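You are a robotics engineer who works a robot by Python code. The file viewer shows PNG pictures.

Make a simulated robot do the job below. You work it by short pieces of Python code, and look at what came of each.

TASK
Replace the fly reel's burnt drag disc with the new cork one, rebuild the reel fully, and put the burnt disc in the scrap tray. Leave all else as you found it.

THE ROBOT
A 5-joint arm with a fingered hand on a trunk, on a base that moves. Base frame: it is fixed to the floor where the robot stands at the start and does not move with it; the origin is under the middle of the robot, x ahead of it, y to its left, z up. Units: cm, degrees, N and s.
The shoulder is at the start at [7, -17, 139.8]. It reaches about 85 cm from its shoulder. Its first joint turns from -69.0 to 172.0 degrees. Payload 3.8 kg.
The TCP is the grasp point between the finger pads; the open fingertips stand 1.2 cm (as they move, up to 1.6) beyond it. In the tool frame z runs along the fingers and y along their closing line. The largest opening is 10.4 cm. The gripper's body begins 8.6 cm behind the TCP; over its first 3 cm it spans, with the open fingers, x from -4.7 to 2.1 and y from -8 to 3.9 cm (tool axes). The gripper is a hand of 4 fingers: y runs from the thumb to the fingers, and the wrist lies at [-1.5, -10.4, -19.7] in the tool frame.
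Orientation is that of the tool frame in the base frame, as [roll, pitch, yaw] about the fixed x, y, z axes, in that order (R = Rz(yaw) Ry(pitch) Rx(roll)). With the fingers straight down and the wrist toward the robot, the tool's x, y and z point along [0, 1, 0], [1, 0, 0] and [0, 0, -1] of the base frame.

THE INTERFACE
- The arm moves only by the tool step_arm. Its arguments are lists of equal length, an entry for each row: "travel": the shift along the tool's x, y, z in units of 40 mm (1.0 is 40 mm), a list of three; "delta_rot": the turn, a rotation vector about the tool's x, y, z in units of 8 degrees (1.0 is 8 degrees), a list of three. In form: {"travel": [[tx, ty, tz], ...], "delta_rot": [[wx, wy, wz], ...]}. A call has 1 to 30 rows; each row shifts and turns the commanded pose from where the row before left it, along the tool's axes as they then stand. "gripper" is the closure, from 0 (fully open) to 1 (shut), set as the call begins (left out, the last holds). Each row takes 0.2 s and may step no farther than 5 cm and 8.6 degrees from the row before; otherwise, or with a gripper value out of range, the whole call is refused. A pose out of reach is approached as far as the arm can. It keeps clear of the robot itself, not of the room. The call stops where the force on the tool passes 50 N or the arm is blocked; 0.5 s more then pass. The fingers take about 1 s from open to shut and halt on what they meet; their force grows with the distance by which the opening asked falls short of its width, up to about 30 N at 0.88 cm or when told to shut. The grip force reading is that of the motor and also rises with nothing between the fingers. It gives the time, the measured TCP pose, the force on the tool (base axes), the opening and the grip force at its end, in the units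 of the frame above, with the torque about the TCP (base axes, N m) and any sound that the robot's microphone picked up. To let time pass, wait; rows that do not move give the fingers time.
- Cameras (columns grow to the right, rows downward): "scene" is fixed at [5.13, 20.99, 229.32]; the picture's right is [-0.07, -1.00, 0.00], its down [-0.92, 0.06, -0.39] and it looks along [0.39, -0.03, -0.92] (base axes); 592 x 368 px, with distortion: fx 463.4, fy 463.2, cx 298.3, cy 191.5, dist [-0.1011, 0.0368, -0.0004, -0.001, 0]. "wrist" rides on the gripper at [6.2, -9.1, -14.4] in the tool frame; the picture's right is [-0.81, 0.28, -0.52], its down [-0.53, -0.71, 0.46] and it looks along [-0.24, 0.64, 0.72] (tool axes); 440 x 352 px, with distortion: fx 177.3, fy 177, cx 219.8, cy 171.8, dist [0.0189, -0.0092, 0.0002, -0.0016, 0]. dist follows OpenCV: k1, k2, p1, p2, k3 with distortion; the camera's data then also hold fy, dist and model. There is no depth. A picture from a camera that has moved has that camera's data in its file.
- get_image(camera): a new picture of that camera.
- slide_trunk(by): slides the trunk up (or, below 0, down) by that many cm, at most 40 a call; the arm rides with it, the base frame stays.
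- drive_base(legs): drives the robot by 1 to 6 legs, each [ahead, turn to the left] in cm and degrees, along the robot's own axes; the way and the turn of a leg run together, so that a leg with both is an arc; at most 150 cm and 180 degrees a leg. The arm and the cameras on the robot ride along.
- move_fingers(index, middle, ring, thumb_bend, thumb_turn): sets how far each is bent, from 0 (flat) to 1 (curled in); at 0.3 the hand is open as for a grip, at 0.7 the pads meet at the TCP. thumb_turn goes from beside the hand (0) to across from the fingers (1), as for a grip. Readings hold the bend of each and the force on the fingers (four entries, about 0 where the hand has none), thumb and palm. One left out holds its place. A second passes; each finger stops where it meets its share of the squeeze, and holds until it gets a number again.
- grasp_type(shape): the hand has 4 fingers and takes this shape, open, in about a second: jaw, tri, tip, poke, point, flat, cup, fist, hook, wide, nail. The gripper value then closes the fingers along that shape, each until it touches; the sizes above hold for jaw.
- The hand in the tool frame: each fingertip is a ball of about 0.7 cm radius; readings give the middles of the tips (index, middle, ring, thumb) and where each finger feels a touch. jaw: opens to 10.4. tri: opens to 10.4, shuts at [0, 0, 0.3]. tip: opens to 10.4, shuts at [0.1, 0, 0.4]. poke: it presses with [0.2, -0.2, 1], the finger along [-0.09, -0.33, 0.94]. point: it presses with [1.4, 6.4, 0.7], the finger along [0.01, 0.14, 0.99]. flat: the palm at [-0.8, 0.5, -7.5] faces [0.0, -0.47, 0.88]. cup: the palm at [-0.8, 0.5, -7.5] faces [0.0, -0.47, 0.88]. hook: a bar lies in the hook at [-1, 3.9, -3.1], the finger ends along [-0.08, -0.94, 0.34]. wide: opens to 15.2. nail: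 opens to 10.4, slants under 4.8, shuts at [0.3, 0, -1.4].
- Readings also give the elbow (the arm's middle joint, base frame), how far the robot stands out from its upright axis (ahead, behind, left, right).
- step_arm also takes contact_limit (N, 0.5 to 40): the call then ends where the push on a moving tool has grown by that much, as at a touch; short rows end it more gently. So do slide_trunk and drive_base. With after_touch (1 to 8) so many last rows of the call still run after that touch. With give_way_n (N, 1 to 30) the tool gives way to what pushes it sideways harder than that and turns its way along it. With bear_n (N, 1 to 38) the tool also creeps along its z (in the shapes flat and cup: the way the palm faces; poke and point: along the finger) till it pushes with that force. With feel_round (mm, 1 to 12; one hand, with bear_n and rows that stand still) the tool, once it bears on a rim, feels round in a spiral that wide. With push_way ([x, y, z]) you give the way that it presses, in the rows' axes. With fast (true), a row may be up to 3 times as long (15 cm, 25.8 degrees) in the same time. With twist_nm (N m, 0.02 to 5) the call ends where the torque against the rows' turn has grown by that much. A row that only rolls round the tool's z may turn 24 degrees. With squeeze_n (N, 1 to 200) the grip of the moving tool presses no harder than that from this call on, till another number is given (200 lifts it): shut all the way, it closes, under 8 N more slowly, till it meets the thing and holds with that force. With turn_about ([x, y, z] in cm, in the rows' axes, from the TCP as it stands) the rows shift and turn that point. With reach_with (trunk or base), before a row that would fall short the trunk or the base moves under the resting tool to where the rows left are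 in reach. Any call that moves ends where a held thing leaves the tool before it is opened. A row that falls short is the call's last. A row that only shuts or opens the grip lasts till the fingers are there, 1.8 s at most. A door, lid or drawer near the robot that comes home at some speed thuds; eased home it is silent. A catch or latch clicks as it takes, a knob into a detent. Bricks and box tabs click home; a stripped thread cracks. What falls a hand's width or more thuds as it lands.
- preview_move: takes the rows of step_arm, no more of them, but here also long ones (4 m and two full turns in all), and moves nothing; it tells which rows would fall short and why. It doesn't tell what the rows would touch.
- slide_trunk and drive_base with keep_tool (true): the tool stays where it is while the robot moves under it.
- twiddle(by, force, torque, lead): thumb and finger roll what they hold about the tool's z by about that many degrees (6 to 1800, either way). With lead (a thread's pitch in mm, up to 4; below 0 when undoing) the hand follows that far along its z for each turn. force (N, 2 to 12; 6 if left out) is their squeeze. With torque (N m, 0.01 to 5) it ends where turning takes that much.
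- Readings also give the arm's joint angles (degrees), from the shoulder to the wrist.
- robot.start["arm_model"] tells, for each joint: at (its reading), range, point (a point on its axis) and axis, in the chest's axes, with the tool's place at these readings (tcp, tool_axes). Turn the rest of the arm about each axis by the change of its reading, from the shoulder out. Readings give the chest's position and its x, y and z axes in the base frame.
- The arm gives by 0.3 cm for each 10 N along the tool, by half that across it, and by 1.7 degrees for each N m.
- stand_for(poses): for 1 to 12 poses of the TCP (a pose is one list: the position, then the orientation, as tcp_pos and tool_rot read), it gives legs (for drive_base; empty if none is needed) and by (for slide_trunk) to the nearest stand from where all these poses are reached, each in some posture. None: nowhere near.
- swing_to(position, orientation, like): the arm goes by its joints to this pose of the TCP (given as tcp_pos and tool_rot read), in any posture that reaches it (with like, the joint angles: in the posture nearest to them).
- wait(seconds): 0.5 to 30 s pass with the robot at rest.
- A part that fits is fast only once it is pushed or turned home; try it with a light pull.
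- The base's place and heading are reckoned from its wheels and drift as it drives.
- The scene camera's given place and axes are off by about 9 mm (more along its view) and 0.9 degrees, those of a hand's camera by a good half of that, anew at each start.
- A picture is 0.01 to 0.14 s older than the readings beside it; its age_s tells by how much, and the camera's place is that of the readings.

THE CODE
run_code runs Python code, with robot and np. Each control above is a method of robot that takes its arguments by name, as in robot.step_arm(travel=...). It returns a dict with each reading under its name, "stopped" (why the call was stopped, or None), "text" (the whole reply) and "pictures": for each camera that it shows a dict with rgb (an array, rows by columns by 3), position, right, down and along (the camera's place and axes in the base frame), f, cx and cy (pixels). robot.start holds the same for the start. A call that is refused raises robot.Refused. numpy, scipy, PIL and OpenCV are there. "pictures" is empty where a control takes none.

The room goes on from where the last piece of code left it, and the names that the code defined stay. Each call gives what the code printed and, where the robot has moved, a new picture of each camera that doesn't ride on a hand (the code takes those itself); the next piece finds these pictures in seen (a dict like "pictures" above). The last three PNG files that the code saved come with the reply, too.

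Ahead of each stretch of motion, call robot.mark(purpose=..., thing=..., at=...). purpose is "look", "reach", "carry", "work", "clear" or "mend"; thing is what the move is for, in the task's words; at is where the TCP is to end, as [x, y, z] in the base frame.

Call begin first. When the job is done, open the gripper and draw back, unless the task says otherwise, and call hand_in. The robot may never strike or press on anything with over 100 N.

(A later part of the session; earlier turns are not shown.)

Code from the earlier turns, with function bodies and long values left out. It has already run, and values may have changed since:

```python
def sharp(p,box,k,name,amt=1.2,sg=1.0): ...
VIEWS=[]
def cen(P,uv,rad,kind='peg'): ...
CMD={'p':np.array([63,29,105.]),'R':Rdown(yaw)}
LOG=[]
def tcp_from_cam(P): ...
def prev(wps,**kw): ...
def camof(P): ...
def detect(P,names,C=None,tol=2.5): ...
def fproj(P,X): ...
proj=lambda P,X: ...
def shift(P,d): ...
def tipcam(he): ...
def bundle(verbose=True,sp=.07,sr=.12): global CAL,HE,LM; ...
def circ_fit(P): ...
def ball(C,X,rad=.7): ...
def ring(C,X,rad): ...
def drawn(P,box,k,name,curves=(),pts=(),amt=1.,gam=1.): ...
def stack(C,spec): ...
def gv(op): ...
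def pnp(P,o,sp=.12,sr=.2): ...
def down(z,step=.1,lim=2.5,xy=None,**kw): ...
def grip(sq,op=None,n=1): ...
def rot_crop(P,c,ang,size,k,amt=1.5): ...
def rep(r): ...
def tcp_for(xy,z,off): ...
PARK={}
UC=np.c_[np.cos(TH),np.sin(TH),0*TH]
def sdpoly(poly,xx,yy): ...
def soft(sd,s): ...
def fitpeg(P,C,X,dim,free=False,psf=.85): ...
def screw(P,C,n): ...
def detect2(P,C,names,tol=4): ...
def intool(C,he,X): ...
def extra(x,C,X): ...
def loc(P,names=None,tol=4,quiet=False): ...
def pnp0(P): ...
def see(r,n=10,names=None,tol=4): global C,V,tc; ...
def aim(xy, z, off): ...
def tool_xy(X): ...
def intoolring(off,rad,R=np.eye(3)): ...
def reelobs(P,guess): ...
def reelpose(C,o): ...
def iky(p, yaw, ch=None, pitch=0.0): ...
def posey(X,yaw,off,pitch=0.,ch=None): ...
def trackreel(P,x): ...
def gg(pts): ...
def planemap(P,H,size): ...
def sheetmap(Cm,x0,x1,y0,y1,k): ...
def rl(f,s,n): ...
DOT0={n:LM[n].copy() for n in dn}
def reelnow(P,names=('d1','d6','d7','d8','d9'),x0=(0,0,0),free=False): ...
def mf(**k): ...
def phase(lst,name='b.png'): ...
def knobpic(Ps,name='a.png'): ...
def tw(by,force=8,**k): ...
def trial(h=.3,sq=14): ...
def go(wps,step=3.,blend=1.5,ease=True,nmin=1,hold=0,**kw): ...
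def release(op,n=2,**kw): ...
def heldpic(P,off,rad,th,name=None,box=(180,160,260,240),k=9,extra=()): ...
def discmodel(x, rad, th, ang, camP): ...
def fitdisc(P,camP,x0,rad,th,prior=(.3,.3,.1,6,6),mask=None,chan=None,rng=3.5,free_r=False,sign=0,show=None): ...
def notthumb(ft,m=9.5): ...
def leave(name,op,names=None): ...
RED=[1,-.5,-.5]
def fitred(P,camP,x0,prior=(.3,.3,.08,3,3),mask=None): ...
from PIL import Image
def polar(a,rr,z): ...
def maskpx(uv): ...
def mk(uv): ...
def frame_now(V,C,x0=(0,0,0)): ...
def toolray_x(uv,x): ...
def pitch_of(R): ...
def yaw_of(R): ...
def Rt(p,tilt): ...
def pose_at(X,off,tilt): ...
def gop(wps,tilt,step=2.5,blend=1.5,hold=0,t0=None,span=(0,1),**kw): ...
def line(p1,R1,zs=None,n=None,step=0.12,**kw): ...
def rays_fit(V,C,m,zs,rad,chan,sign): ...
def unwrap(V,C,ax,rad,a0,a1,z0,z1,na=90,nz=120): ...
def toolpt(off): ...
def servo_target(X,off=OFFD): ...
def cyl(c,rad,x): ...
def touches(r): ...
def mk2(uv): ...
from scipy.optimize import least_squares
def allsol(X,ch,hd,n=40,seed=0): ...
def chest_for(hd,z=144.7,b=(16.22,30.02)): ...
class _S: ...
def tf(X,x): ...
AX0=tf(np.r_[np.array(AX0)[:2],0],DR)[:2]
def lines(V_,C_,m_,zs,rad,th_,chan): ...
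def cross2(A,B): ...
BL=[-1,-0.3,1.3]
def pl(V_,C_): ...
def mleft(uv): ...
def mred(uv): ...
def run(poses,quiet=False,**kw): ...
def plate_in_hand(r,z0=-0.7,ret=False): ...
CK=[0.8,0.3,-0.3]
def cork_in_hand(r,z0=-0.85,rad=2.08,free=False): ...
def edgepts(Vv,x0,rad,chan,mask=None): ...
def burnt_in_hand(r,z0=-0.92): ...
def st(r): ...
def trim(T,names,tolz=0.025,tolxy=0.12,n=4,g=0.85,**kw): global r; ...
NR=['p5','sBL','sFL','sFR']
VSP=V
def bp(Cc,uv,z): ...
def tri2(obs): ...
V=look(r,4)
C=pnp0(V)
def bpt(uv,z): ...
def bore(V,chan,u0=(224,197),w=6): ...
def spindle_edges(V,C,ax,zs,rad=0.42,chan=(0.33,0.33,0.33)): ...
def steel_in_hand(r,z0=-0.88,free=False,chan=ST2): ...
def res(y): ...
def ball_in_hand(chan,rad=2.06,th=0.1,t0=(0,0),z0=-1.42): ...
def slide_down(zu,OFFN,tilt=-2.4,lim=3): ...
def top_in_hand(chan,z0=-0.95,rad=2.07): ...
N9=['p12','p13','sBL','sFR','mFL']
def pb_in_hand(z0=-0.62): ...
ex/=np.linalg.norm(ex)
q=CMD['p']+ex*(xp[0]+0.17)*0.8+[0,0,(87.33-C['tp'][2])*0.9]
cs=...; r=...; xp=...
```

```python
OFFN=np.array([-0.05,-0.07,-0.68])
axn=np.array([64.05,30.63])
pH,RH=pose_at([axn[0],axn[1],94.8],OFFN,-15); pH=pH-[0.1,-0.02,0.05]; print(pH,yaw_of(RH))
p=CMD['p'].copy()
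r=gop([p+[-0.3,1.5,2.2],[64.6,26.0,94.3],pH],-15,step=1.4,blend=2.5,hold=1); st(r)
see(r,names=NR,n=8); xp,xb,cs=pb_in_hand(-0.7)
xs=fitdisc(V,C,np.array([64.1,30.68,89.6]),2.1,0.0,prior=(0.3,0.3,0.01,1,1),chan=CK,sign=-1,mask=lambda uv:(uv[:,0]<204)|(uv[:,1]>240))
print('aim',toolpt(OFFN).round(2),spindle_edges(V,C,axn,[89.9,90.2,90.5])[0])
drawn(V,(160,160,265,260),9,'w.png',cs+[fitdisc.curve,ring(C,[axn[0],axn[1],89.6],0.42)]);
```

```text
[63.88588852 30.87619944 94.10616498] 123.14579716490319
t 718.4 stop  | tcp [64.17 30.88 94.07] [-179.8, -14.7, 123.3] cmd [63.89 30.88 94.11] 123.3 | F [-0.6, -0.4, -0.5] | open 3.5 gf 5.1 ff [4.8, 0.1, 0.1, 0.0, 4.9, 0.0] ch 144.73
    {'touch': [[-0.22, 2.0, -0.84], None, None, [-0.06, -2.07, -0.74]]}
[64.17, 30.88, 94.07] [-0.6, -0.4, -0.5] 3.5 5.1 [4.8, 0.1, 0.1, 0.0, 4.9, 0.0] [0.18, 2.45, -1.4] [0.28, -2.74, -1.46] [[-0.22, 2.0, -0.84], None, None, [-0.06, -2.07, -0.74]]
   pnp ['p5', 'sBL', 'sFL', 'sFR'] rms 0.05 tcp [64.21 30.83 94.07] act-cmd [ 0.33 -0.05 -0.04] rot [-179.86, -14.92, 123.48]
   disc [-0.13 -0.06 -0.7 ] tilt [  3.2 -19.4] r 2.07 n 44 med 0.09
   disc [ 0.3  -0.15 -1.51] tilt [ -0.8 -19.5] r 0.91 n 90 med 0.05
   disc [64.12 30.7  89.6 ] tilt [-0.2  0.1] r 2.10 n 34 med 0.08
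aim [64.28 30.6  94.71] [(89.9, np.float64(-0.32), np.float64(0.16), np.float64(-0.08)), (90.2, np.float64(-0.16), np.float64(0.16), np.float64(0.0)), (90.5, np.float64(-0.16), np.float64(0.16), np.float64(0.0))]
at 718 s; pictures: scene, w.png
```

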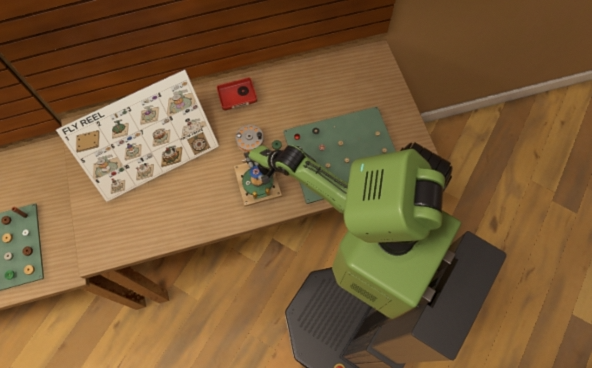

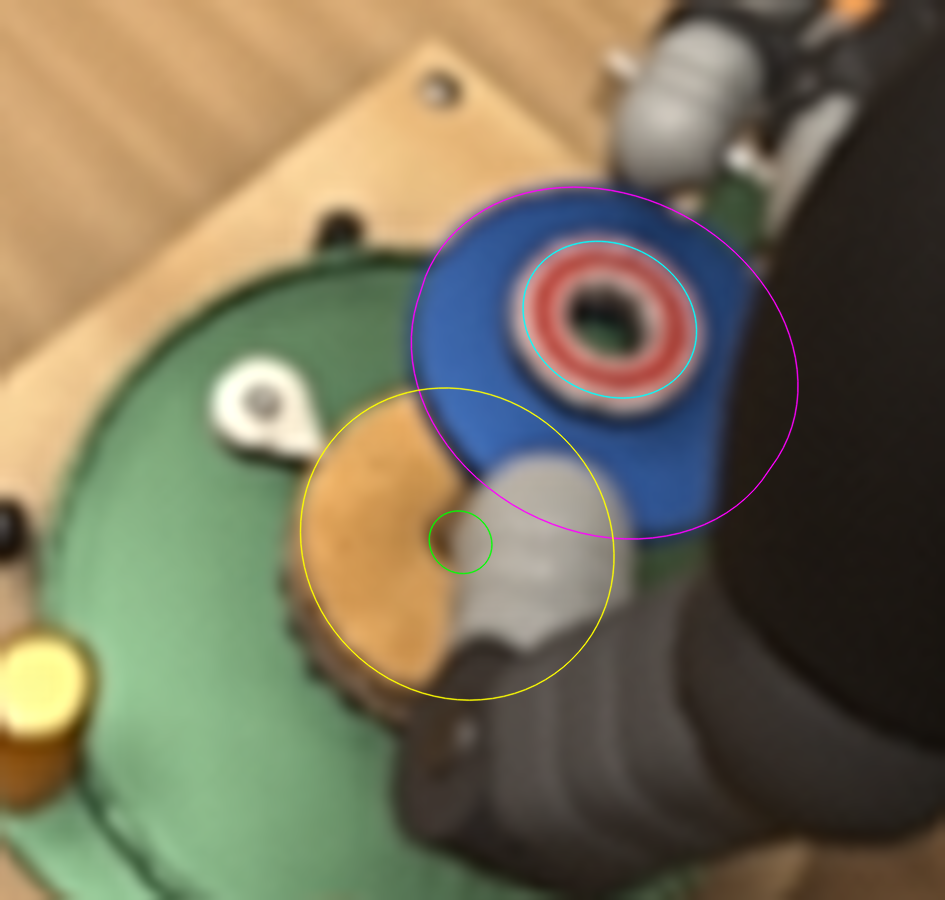

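```python
Vs=[v for v in VIEWS if 682<v['r']['time']<684][-1]; Cs=Vs['C']
for a in ([64.05,30.63],):
    print(spindle_edges(Vs,Cs,a,[89.9,90.2,90.5,90.8,91.6,92.0]))
Vq=[v for v in VIEWS if 686<v['r']['time']<688][0]; Cq=Vq['C']
print(spindle_edges(Vq,Cq,[64.05,30.63],[90.2,90.6,91,91.4,91.8,92.2,93,93.4]))
u=proj(Cq,[64.05,30.63,91.5])[0].round().astype(int); print(u)
a=drawn(Vs,(205,160,265,220),11,None,[ring(Cs,[64.05,30.63,z],rr) for z,rr in ((89.6,0.42),(92.5,0.42),(93.9,0.36))])
b=drawn(Vq,(u[0]-30,max(0,u[1]-30),u[0]+30,max(0,u[1]-30)+60),11,None,[ring(Cq,[64.05,30.63,z],rr) for z,rr in ((89.6,0.42),(92.5,0.42),(93.9,0.36))])
Image.fromarray(np.hstack([a,b])).save('w.png')
```

```text
([(89.9, np.float64(-0.32), np.float64(0.5), np.float64(0.09)), (90.2, np.float64(-0.34), np.float64(0.4), np.float64(0.03)), (90.5, np.float64(-0.36), np.float64(0.42), np.float64(0.03)), (90.8, np.float64(-0.34), np.float64(0.4), np.float64(0.03)), (91.6, np.float64(-0.52), np.float64(0.42), np.float64(-0.05)), (92.0, np.float64(-0.38), np.float64(0.48), np.float64(0.05))], array([-0.37047663,  0.92884179]))
([(90.2, np.float64(-0.42), np.float64(0.34), np.float64(-0.04)), (90.6, np.float64(-0.42), np.float64(0.34), np.float64(-0.04)), (91, np.float64(-0.42), np.float64(0.4), np.float64(-0.01)), (91.4, np.float64(-0.42), np.float64(0.34), np.float64(-0.04)), (91.8, np.float64(-0.4), np.float64(0.34), np.float64(-0.03)), (92.2, np.float64(-0.42), np.float64(0.34), np.float64(-0.04)), (93, np.float64(-0.18), np.float64(0.24), np.float64(0.03)), (93.4, np.float64(-0.32), np.float64(0.2), np.float64(-0.06))], array([-0.92491923,  0.38016368]))
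[90 46]
at 718 s; pictures: w.png
```

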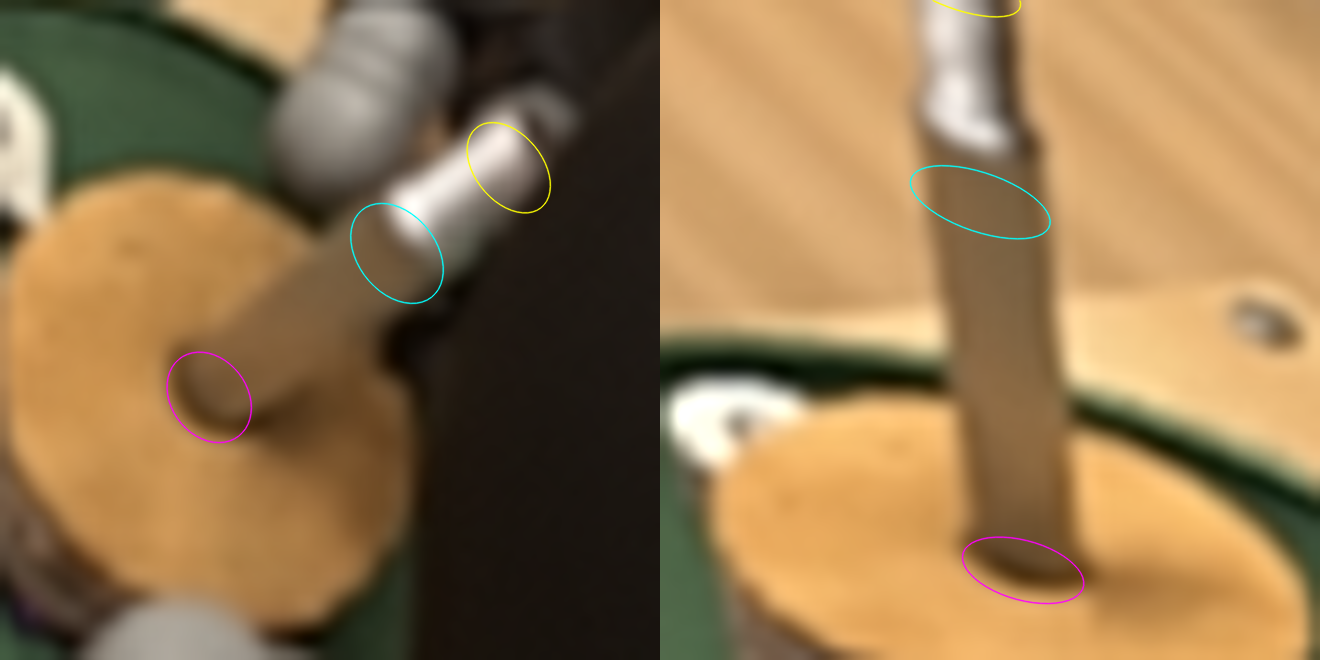

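```python
axn=np.array([64.11,30.69])
OFFN=np.array([-0.04,-0.09,-0.68])
tgt=servo_target([axn[0],axn[1],94.5],OFFN); print(tgt-CMD['p']); Rr=Rt(tgt,-15.5)
r=run([((CMD['p']+tgt)/2,Rr),(tgt,Rr),(tgt,Rr)],quiet=True)
see(r,names=NR,n=6); xp,xb,cs=pb_in_hand(-0.7); e=axn-toolpt(OFFN)[:2]; print('left',e.round(2),toolpt(OFFN).round(2))
a=drawn(V,(195,165,260,230),11,None,[ring(C,[axn[0],axn[1],94.1],0.3)])
if np.linalg.norm(e)<0.2:
    tgt=CMD['p']+[e[0]*0.7,e[1]*0.7,0]
    r=run([(tgt+[0,0,-0.1*i],CMD['R']) for i in range(1,9)],contact_limit=2.5,quiet=True); st(r)
    see(r,names=NR,n=8); xp,xb,cs=pb_in_hand(-0.7); print(toolpt(OFFN).round(2))
b=drawn(V,(195,165,260,230),11,None,[ring(C,[axn[0],axn[1],94.1],0.3)])
Image.fromarray(np.hstack([a,b])).save('w.png')
```

```text
[-0.14787059  0.09013906 -0.21510704]
   pnp ['p5', 'sBL', 'sFL', 'sFR'] rms 0.05 tcp [64.   30.87 93.81] act-cmd [ 0.26 -0.09 -0.08] rot [179.85, -15.45, 123.15]
   disc [-0.12 -0.06 -0.7 ] tilt [  3.4 -19.7] r 2.07 n 44 med 0.11
   disc [ 0.31 -0.16 -1.51] tilt [ -0.6 -19.1] r 0.91 n 90 med 0.06
left [0.07 0.05] [64.04 30.64 94.45]
[64.06, 31.0, 93.01] [-1.1, -0.2, -0.1] 3.5 4.9 [4.8, 0.0, 0.1, 0.0, 4.9, 0.1] [0.18, 2.45, -1.4] [0.28, -2.74, -1.46] [[-0.17, 2.06, -0.89], None, None, [-0.11, -2.1, -0.74]]
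   pnp ['p5', 'sBL', 'sFL', 'sFR'] rms 0.08 tcp [64.11 31.01 93.05] act-cmd [ 0.32  0.01 -0.04] rot [179.92, -15.51, 123.16]
   disc [-0.12 -0.07 -0.7 ] tilt [  3.5 -18.9] r 2.07 n 44 med 0.17
   disc [ 0.31 -0.16 -1.51] tilt [ -0.4 -19.3] r 0.91 n 90 med 0.05
[64.15 30.78 93.69]
at 721 s; pictures: scene, w.png
```

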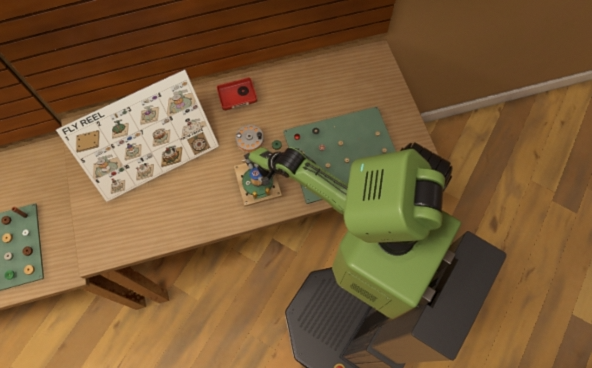

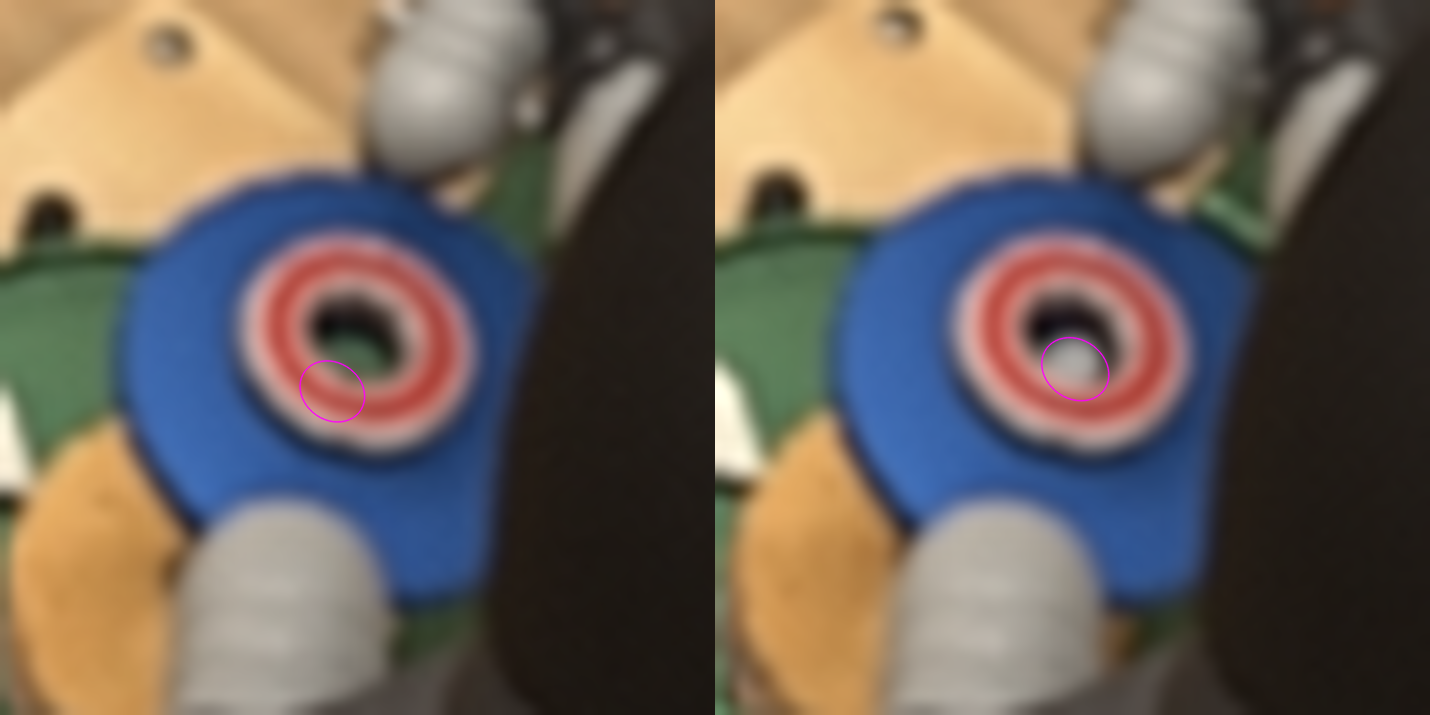

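```python
OFFN=np.array([-0.08,-0.08,-0.68])
tgt=servo_target([axn[0],axn[1],91.6],OFFN); p=CMD['p'].copy(); print(tgt-p)
zs=np.linspace(p[2],tgt[2],14)[1:]
r=run([(np.r_[p[:2]+(tgt-p)[:2]*min(1,(i+1)/4),z],CMD['R']) for i,z in enumerate(zs)],contact_limit=2.5,quiet=True); st(r)
see(r,names=NR,n=8); xp,xb,cs=pb_in_hand(-0.7); print(toolpt(OFFN).round(2))
drawn(V,(160,150,270,260),8,'w.png',[]);
```

```text
[-0.0711688  -0.06145702 -2.08343217]
[63.87, 30.9, 91.07] [0.3, -0.7, -0.3] 3.45 4.9 [4.7, 0.0, 0.0, 0.0, 4.2, 0.0] [0.18, 2.45, -1.4] [0.16, -2.59, -1.39] [[-0.14, 1.99, -0.81], None, None, [-0.15, -2.08, -0.72]]
   pnp ['p5', 'sBL', 'sFL', 'sFR'] rms 0.08 tcp [64.   31.   90.98] act-cmd [ 0.29  0.06 -0.02] rot [179.92, -15.61, 123.19]
   disc [-0.12 -0.06 -0.7 ] tilt [ -1.3 -25.9] r 2.07 n 39 med 0.08
   disc [ 0.18 -0.14 -1.51] tilt [  1.5 -25.1] r 0.93 n 82 med 0.16
[64.07 30.74 91.62]
at 724 s; pictures: scene, w.png
```

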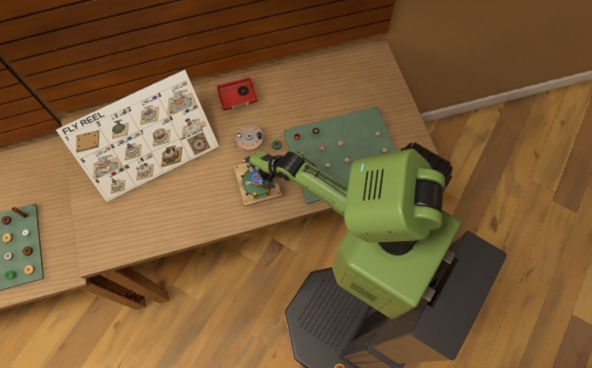

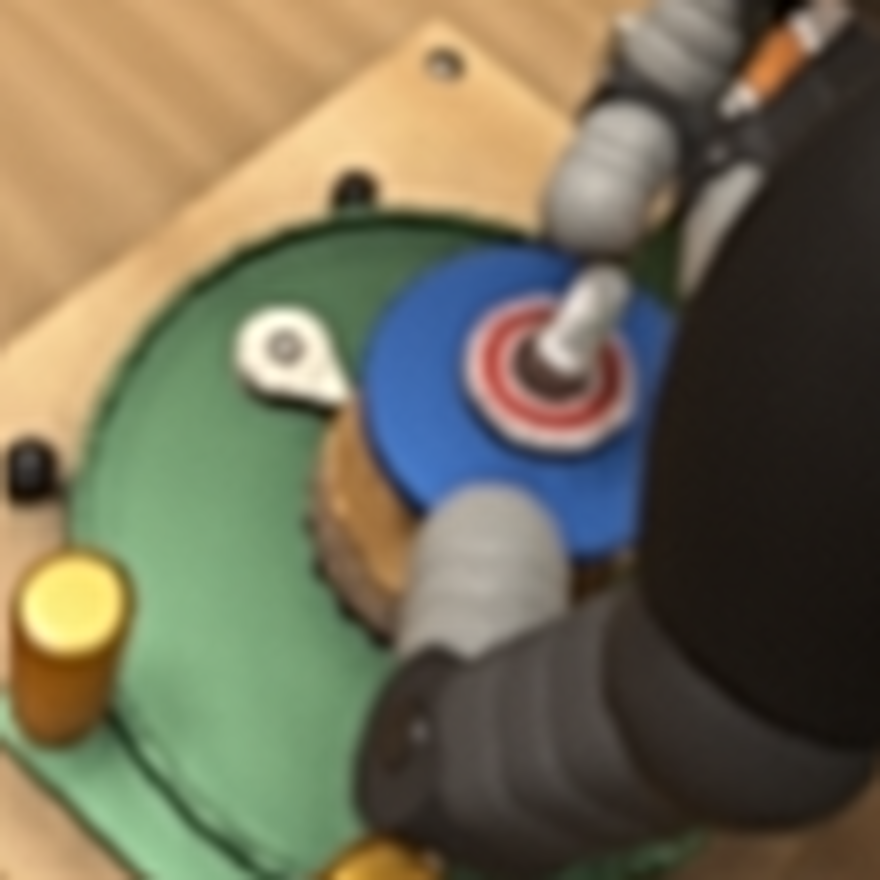

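```python
p=CMD['p'].copy()
r=run([(p+[0.03,-0.03,-h],CMD['R']) for h in np.arange(0.15,1.51,0.15)],contact_limit=2.5,quiet=True); st(r)
see(r,names=NR,n=8); xp,xb,cs=pb_in_hand(-0.7); print(toolpt(OFFN).round(2))
drawn(V,(160,150,270,280),7,'w.png',[]);
```

```text
t 726.6 stop stopped in row 8: the force on the tool changed by as much as was aske | tcp [63.98 30.84 90.25] [-179.9, -15.4, 123.0] cmd [63.74 30.91 90.25] 122.9 | F [-0.9, 0.6, 0.9] | open 3.43 gf 4.5 ff [4.5, 0.0, 0.0, 0.0, 5.8, 0.1] ch 144.73
    {'touch': [[-0.28, 2.06, -0.82], None, None, [-0.12, -2.12, -0.75]]}
[63.98, 30.84, 90.25] [-0.9, 0.6, 0.9] 3.43 4.5 [4.5, 0.0, 0.0, 0.0, 5.8, 0.1] [0.18, 2.45, -1.4] [0.17, -2.75, -1.35] [[-0.28, 2.06, -0.82], None, None, [-0.12, -2.12, -0.75]]
   pnp ['sBL', 'sFL', 'sFR'] rms 0.05 tcp [64.06 30.91 90.2 ] act-cmd [ 0.31  0.   -0.05] rot [179.97, -15.38, 123.06]
   disc [-0.07 -0.11 -0.7 ] tilt [  1.2 -21.3] r 2.07 n 42 med 0.06
   disc [ 0.24 -0.19 -1.51] tilt [  2.6 -22.7] r 0.93 n 79 med 0.17
[64.13 30.65 90.83]
at 727 s; pictures: scene, w.png
```

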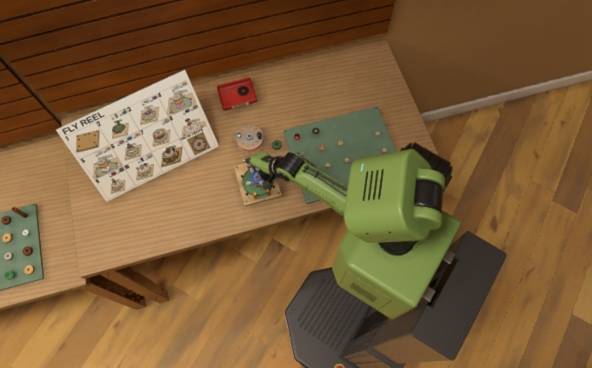

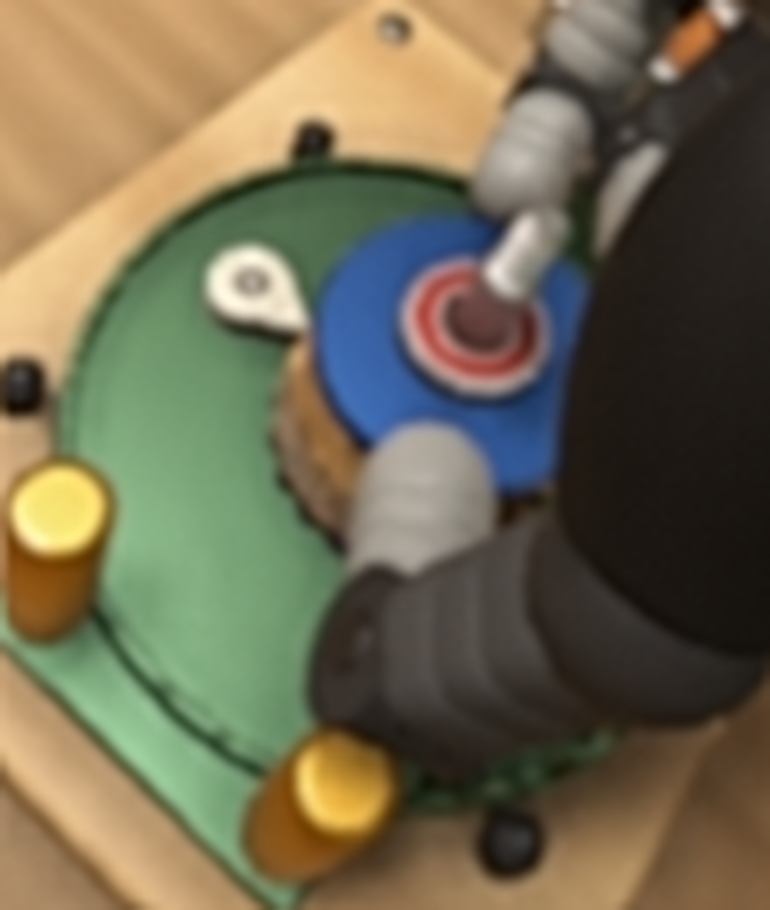

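```python
robot.mark(purpose="clear",thing="blue pressure plate with the lower bearing",at=list(CMD['p']+[0,0,0.3]))
q=CMD['p']+[0.02,0,0.3]
r=run([(q,Rt(q,-15))]*3,gripper=gv(4.1),squeeze_n=200,quiet=True); st(r)
see(r,names=NR,n=8)
xp=fitdisc(V,C,np.array([64.11,30.69,89.6]),2.07,0.28,prior=(0.4,0.4,0.01,10,10),chan=BL,sign=-1,mask=notthumb(r['fingertips'])); c1=fitdisc.curve
xb=fitdisc(V,C,np.array([64.11,30.69,90.42]),0.92,0.0,prior=(0.4,0.4,0.01,10,10),chan=RED,sign=-1); c2=fitdisc.curve
drawn(V,(160,150,270,260),8,'w.png',[c1,c2]);
```

```text
[64.03, 30.86, 90.43] [0.19, -0.23, -0.02] 4.1 0.1 [0.0, 0.1, 0.0, 0.0, 0.0, 0.0] [0.23, 2.78, -1.4] [0.19, -2.87, -1.39] None
   pnp ['p5', 'sBL', 'sFL', 'sFR'] rms 0.04 tcp [64.06 30.89 90.48] act-cmd [ 0.3  -0.02 -0.07] rot [-179.81, -15.01, 123.5]
   disc [64.13 30.68 89.6 ] tilt [-1.5  1.1] r 2.07 n 50 med 0.08
   disc [64.08 30.68 90.42] tilt [-4.3 -1.4] r 0.94 n 80 med 0.09
at 728 s; pictures: scene, w.png
```

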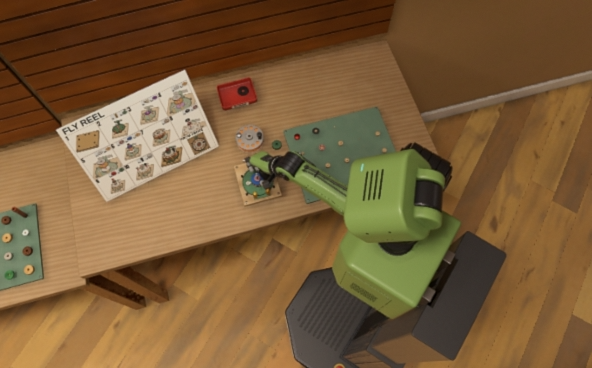

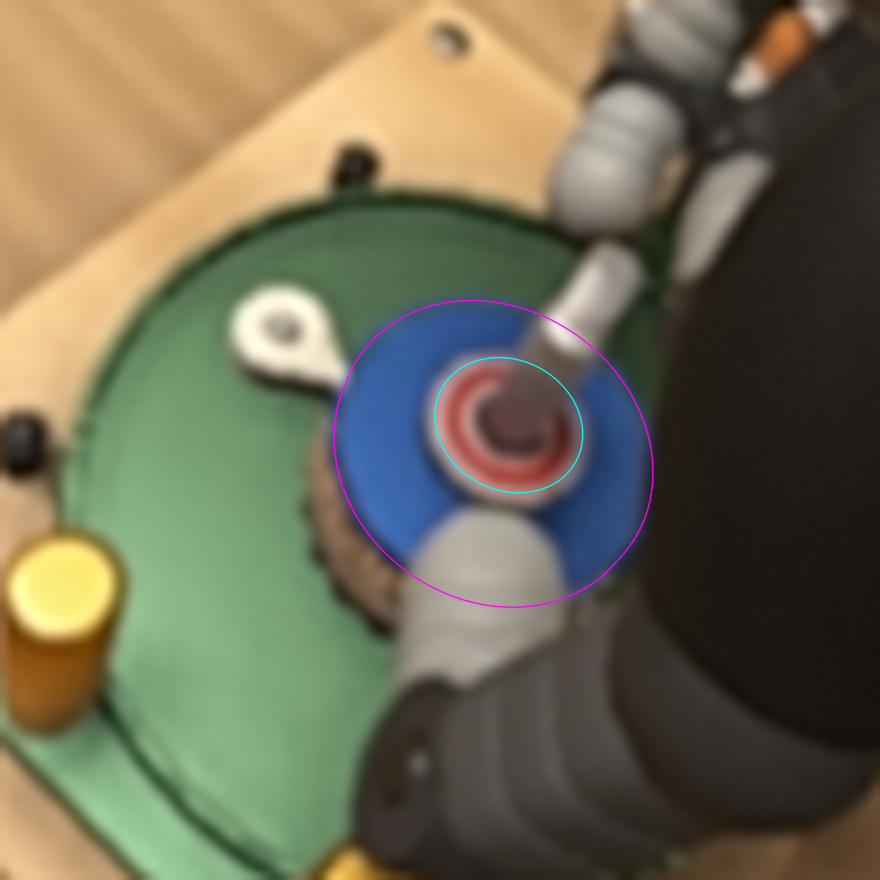

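```python
print({k:(np.round(v,2).tolist() if isinstance(v,np.ndarray) else v) for k,v in PARK['spool'].items() if k not in ('V','view') and not isinstance(v,dict)})
Cs=VSP['C']
hub=bp(Cs,(149.5,275),89.45); hd=bp(Cs,(173,320.5),91.55); cw=bp(Cs,(133,238.5),89.1)
print(hub.round(2),hd.round(2),cw.round(2))
d=hd-hub; print('handle',np.degrees(np.arctan2(d[1],d[0]))%360,np.linalg.norm(d[:2])); d=cw-hub; print('cw',np.degrees(np.arctan2(d[1],d[0]))%360,np.linalg.norm(d[:2]))
print(yaw_of(Rt([80.6,32.7,88],0)),yaw_of(Rt([80.6,32.7,88],-4)),yaw_of(Rt([64.2,30.6,90.6],0)),yaw_of(Rt([64.2,30.6,90.6],-4)))
for t,p,R,r_ in LOG:
    if r_.get('shape')=='nail' and 2.0<r_['opening']<2.9 and r_['gripper_force']>7 and t<420:
        print(t,p.round(2),'yaw %.0f pitch %.1f'%(yaw_of(R),pitch_of(R)),r_['tcp_pos'],r_.get('mean force',r_['contact_force']),r_['opening'],r_['finger forces'],r_.get('touch'))
```

```text
{'p': [80.5, 33.0, 87.98], 'p_new': [80.61, 32.47, 87.98]}
[80.34 32.83 89.45] [79.56 29.35 91.55] [81.03 36.34 89.1 ]
handle 257.4316999341356 3.5631926925197144
cw 78.8414875735388 3.5818045748227676
127.78994125634766 122.09213568017496 143.6208235930203 137.7076695817414
60.8 [63.95 31.23 95.08] yaw 112 pitch 0.0 [63.96, 31.39, 95.16] [1.4, -0.5, -3.6] 2.64 [11.6, 0.1, 0.0, 0.0, 11.9, 0.1] [[-0.22, 1.56, -0.75], None, None, [0.47, -1.82, -0.83]]
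62.6 [63.91 31.18 94.38] yaw 115 pitch 1.9 [63.77, 31.31, 94.45] [-1.2, -0.4, -3.4] 2.64 [12.5, 0.0, 0.0, 0.1, 12.7, 0.0] [[-0.21, 1.64, -0.69], None, None, [0.42, -1.86, -0.65]]
65.5 [63.82 31.23 93.24] yaw 114 pitch 1.2 [63.83, 31.3, 93.24] [3.0, 0.4, -1.8] 2.64 [13.4, 0.0, 0.1, 0.0, 11.7, 0.0] [[-0.23, 1.66, -0.68], None, None, [0.36, -1.77, -0.81]]
at 728 s; pictures: none, as the robot has not moved
```

```python
for t,p,R,r_ in LOG:
    if r_.get('shape')=='nail' and r_['gripper_force']>7 and 250<t<400:
        print(t,p.round(2),'yaw %.0f pitch %.1f'%(yaw_of(R),pitch_of(R)),r_['tcp_pos'],r_.get('mean force',r_['contact_force']),r_['opening'],r_['gripper_force'],r_['finger forces'],r_['fingertips'][0],r_['fingertips'][3],r_.get('touch'))
```

```text
355.0 [64.   30.94 90.55] yaw 111 pitch 0.0 [63.96, 30.94, 90.68] [0.55, -0.42, 3.09] 1.98 19.9 [19.3, 0.0, 0.1, 0.0, 18.6, 0.0] [0.55, 1.59, -1.39] [0.13, -1.84, -1.56] [[0.7, 1.18, -0.91], None, None, [0.04, -1.31, -1.1]]
356.4 [64.   30.94 91.4 ] yaw 111 pitch 0.0 [63.97, 30.97, 91.35] [0.66, -2.73, -1.71] 1.8 20.2 [17.3, 0.0, 0.0, 0.0, 18.0, 0.0] [0.8, 1.6, -1.33] [0.11, -1.79, -1.5] [[0.73, 1.2, -0.88], None, None, [-0.04, -1.22, -1.06]]
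357.7 [64.   30.94 91.9 ] yaw 111 pitch 0.0 [63.89, 31.1, 91.81] [0.29, -1.65, -1.07] 1.81 10.2 [9.7, 0.1, 0.0, 0.0, 10.0, 0.0] [0.32, 1.74, -1.28] [0.43, -1.84, -1.53] [[0.42, 1.14, -1.08], None, None, [0.21, -1.3, -0.99]]
360.2 [64.   30.94 96.9 ] yaw 111 pitch 0.0 [64.01, 30.97, 96.81] [1.0, 0.1, -0.6] 1.8 9.9 [9.3, 0.0, 0.0, 0.1, 9.5, 0.0] [0.28, 1.61, -1.3] [0.18, -1.77, -1.51] [[0.42, 1.26, -1.19], None, None, [0.2, -1.2, -1.19]]
364.2 [80.5 33.  89.6] yaw 107 pitch 0.0 [80.36, 33.01, 89.55] [0.4, 0.2, -0.7] 1.8 9.7 [9.4, 0.0, 0.0, 0.0, 9.3, 0.0] [0.28, 1.61, -1.3] [0.18, -1.77, -1.51] [[0.33, 1.23, -1.2], None, None, [0.13, -1.26, -1.17]]
367.2 [80.5  33.   87.98] yaw 107 pitch 0.0 [80.51, 33.14, 87.98] [0.2, -0.4, 1.1] 1.86 10.3 [11.3, 0.1, 0.0, 0.0, 10.6, 0.0] [0.26, 1.51, -1.45] [0.18, -1.77, -1.51] [[0.11, 1.2, -1.08], None, None, [0.03, -1.35, -1.17]]
at 728 s; pictures: none, as the robot has not moved
```

```python
OFFH=np.array([0.28,-0.08,-1.1])
pH,RH=pose_at([80.45,32.8,92.2],OFFH,-4.0); pH=pH-[0.2,0,0]; print(pH,yaw_of(RH))
robot.mark(purpose="reach",thing="spool",at=[pH[0],pH[1],87.95])
p=CMD['p'].copy()
r=gop([[p[0]+0.1,p[1]-0.1,94.7],[77.5,32.4,94.0],[pH[0],pH[1],92.6],pH],-4.0,step=2.0,blend=1.0,hold=1,span=(0.15,0.9),gripper=gv(3.2))
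NS=['sBR','sBL','p5','mBL','p1']
see(r,names=NS,n=8)
Image.fromarray(V['rgb']).resize((880,704),Image.LANCZOS).save('f.png')
sharp(V,(150,140,300,300),6,'w.png')
```

```text
[80.42358677 32.66844149 91.08314728] 121.29375667515724
t 731.2 stop  | tcp [80.69 32.81 91.03] [-179.7, -4.2, 121.4] cmd [80.42 32.67 91.08] 121.5 | F [0.7, -0.6, 0.5] | open 3.15 gf 0.1 ff [0.0, 0.1, 0.1, 0.0, 0.0, 0.2] ch 144.73
   pnp ['sBR', 'sBL', 'mBL'] rms 0.11 tcp [80.73 32.68 91.11] act-cmd [0.3  0.01 0.02] rot [-179.76, -4.34, 121.48]
at 731 s; pictures: scene, f.png, w.png
```

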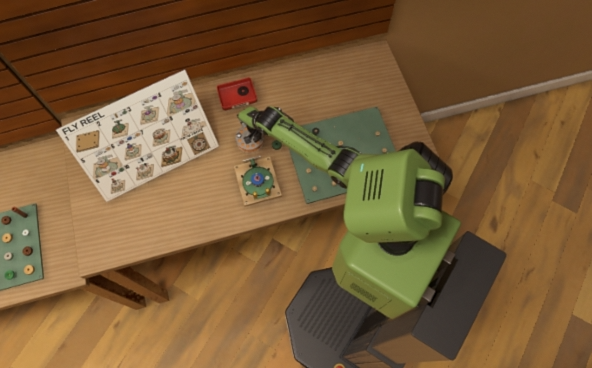

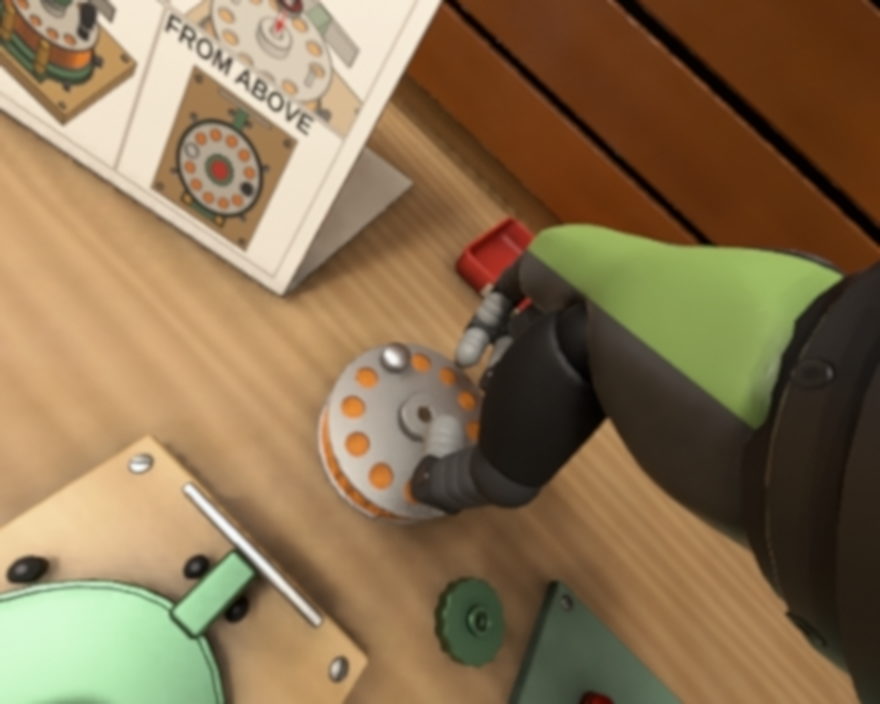

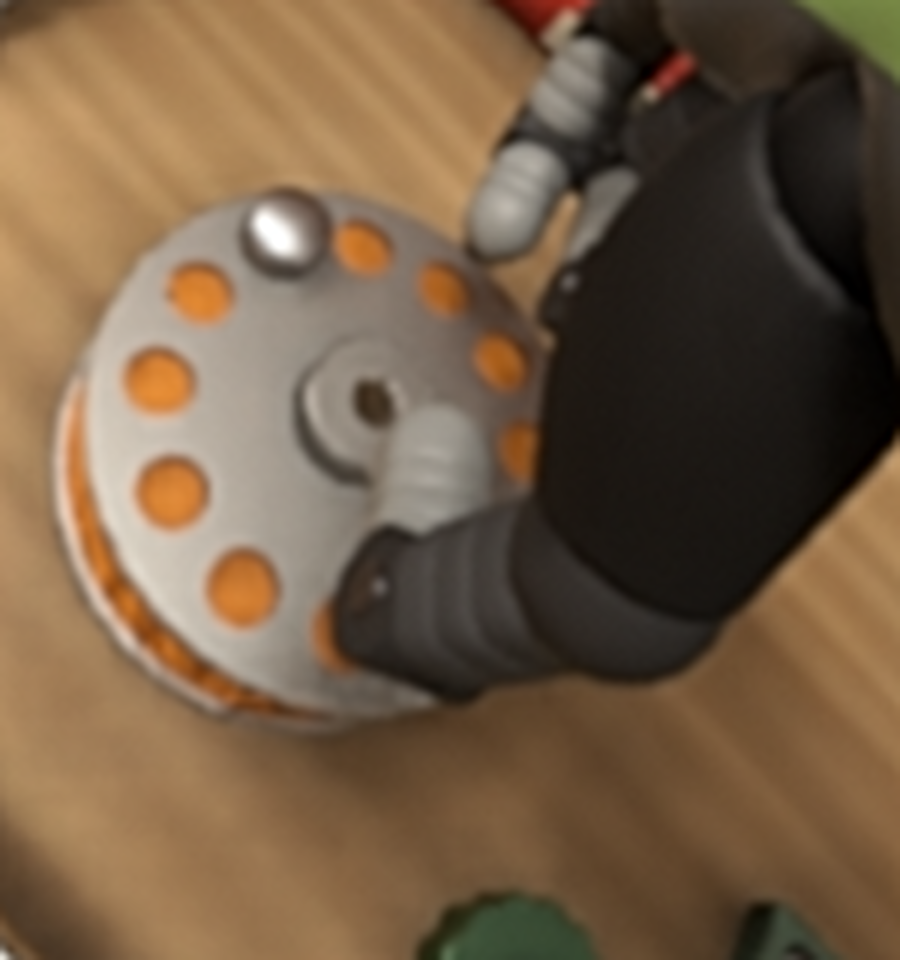

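```python
def dots_fit(V,C,guess,z):
    P=[]
    for uv in guess:
        X=bp(C,uv,z); rad=np.linalg.norm(proj(C,X+.55*UC)-uv,axis=1).max()+1.2
        P.append(bp(C,cen(V,np.array(uv,float),rad,'orange'),z))
    P=np.array(P)
    o=least_squares(lambda c:np.linalg.norm(P[:,:2]-c[:2],axis=1)-c[2],[*P[:,:2].mean(0),3.5])
    a=np.degrees(np.arctan2(P[:,1]-o.x[1],P[:,0]-o.x[0]))%360
    print('centre',o.x.round(2),'res',np.abs(o.fun).max().round(2),'angles',a.round(0)); return o.x,a
g=np.array([(362,248),(443,286),(500,362),(198,292),(158,380),(171,491),(242,587)])/6+[150,140]-0.42
print(np.linalg.norm(DOT0['d1'][:2]-AX0))
for z in (88.5,88.6,88.75): cc,a=dots_fit(V,C,g,z)
cc,a=dots_fit(V,C,g,88.62)
hb=bp(C,np.array([372,402])/6+[150,140]-0.42,89.45); print('bore',hb.round(2))
drawn(V,(185,180,245,240),12,'w.png',[ring(C,[cc[0],cc[1],89.45],1.2),ring(C,[cc[0],cc[1],88.62],1.2),ring(C,[cc[0],cc[1],89.45],0.48)]);
```

```text
3.920613027656978
centre [80.46 32.79  3.62] res 0.01 angles [ 49.  19. 349. 108. 139. 169. 199.]
centre [80.4  32.79  3.6 ] res 0.01 angles [ 49.  19. 349. 108. 139. 169. 199.]
centre [80.31 32.78  3.56] res 0.01 angles [ 49.  19. 349. 108. 139. 169. 199.]
centre [80.39 32.79  3.59] res 0.01 angles [ 49.  19. 349. 108. 139. 169. 199.]
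bore [80.4  32.85 89.45]
at 731 s; pictures: w.png
```

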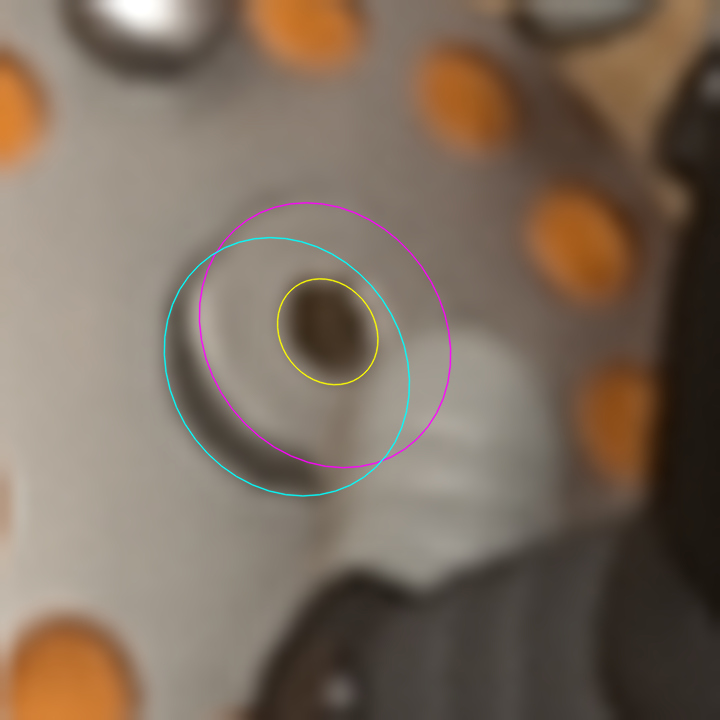

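```python
XH=np.array([80.39,32.8,89.1])
tgt=servo_target(XH,OFFH); p=CMD['p'].copy(); print(tgt)
zs=np.r_[np.linspace(p[2],tgt[2]+0.5,7)[1:],tgt[2]+0.3,tgt[2]+0.15,tgt[2]]
r=run([(np.r_[p[:2]+(tgt-p)[:2]*min(1,(i+1)/2),z],Rt(tgt,-4)) for i,z in enumerate(zs)],contact_limit=2.5,quiet=True); st(r)
see(r,names=NS,n=8); print('hub in tool',tool_xy(XH))
drawn(V,(160,140,290,280),7,'w.png',[ring(C,[XH[0],XH[1],89.45],1.2)]);
```

```text
[80.25208256 32.65855958 87.95725003]
[80.46, 32.63, 87.88] [0.5, 0.2, 1.8] 3.12 0.0 [1.7, 0.0, 0.0, 0.1, 0.0, 0.0] [0.21, 2.3, -1.43] [0.17, -2.24, -1.55] [[0.59, 1.89, -0.64], None, None, None]
   pnp ['sBL', 'mBL'] rms 0.02 tcp [80.62 32.61 87.95] act-cmd [ 0.36 -0.05 -0.01] rot [-179.87, -4.06, 122.23]
hub in tool [ 0.36 -0.09 -1.13]
at 733 s; pictures: scene, w.png
```

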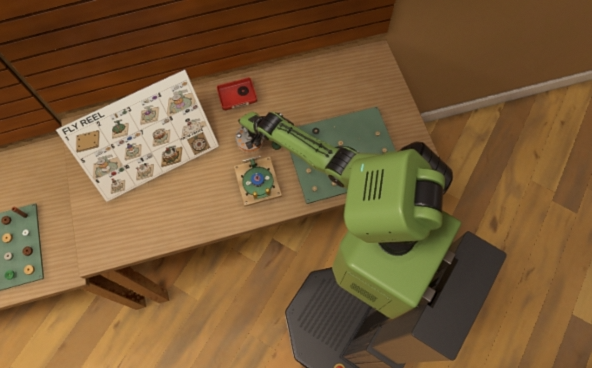

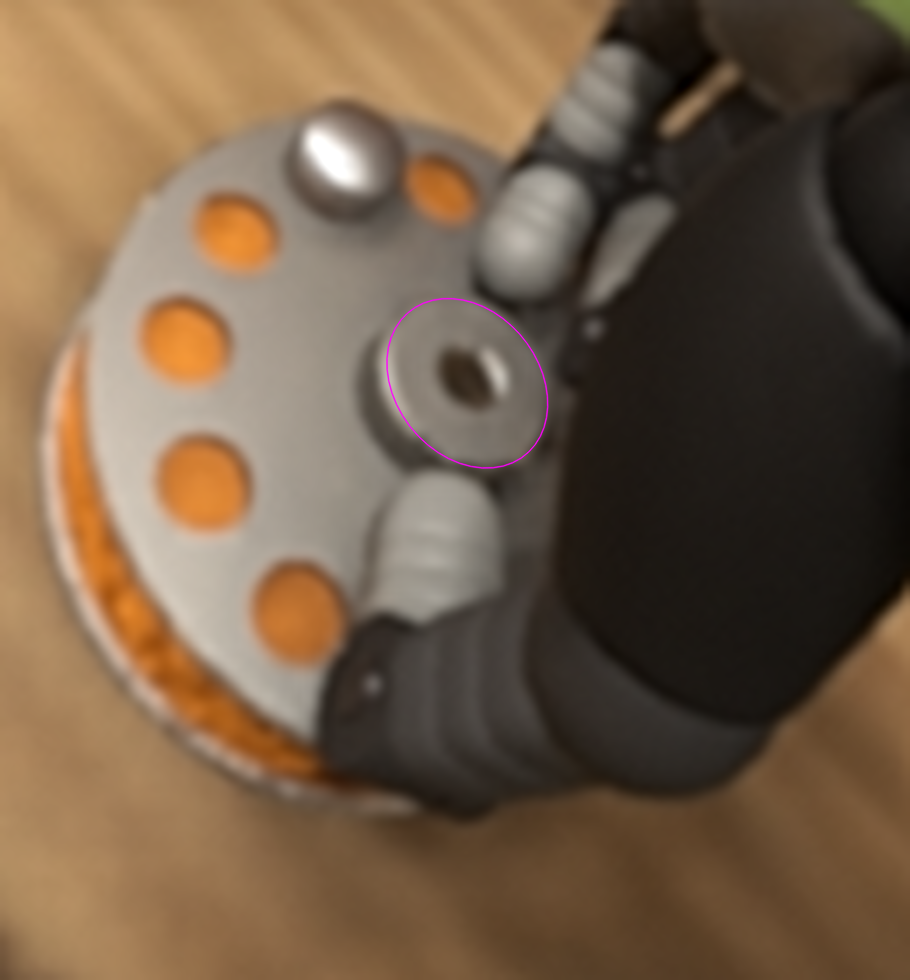

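```python
import inspect
r=grip(10); st(r)
see(r,names=NS); print(C['tp'].round(2), tool_xy([80.39,32.80,89.0]))
drawn(V,(100,40,400,300),3,'w.png');
```

```text
t 734.3 stop  | tcp [80.56 32.52 87.77] [-179.6, -4.1, 122.2] cmd [80.25 32.66 87.96] 122.4 | F [-0.5, -0.3, 0.5] | open 2.33 gf 5.7 ff [6.6, 0.1, 0.0, 0.0, 5.9, 0.0] ch 144.73
    {'mean force': [0.23, 0.04, 1.7], 'touch': [[0.31, 1.43, -1.24], None, None, [0.24, -1.2, -1.41]]}
   tips [[0.3, 1.68, -1.5], [-0.89, -0.42, -4.88], [-2.5, -0.69, -5.83], [0.2, -1.89, -1.6]]
[80.56, 32.52, 87.77] [0.23, 0.04, 1.7] 2.33 5.7 [6.6, 0.1, 0.0, 0.0, 5.9, 0.0] [0.3, 1.68, -1.5] [0.2, -1.89, -1.6] [[0.31, 1.43, -1.24], None, None, [0.24, -1.2, -1.41]]
   pnp ['sBR', 'sBL', 'mBL'] rms 0.15 tcp [80.61 32.6  87.89] act-cmd [ 0.36 -0.06 -0.07] rot [-179.76, -4.29, 122.28]
[80.61 32.6  87.89] [ 0.37 -0.08 -1.09]
at 734 s; pictures: scene, w.png
```

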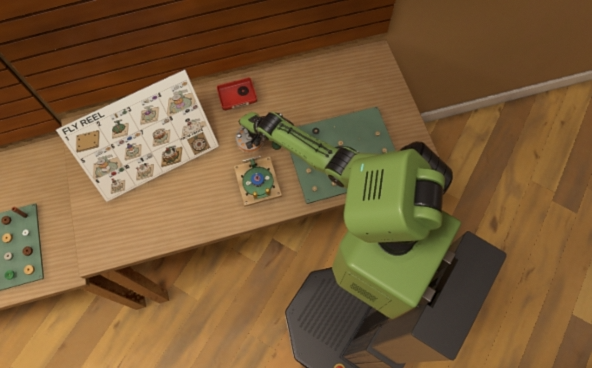

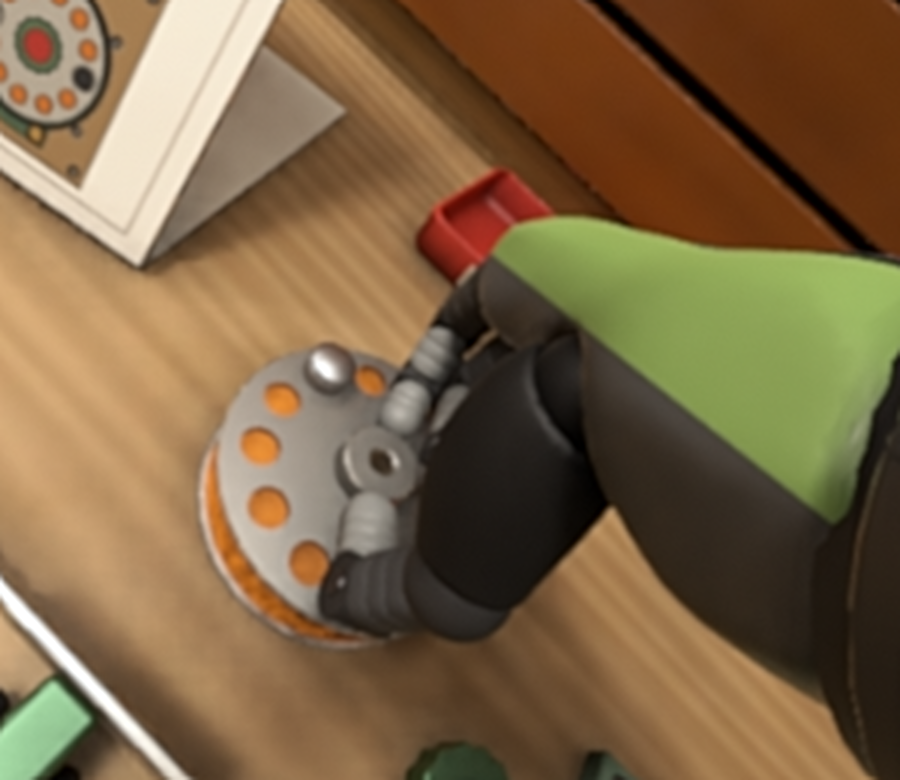

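```python
r=robot.wait(seconds=0.5); st(r)
see(r,names=NS); print(C['tp'].round(2), tool_xy([80.39,32.80,89.0]))
drawn(V,(170,140,290,260),7,'w.png');
```

```text
[80.37, 32.6, 87.79] [-0.74, -0.93, 1.21] 2.11 4.3 [5.2, 0.0, 0.2, 0.0, 4.7, 0.0] [0.23, 1.71, -1.33] [0.14, -1.91, -1.46] [[0.37, 1.4, -1.19], None, None, [0.35, -1.32, -1.5]]
   pnp ['sBL', 'mBL'] rms 0.01 tcp [80.57 32.57 87.86] act-cmd [ 0.32 -0.09 -0.09] rot [-179.77, -4.0, 122.2]
[80.57 32.57 87.86] [ 0.37 -0.04 -1.11]
at 735 s; pictures: scene, w.png
```

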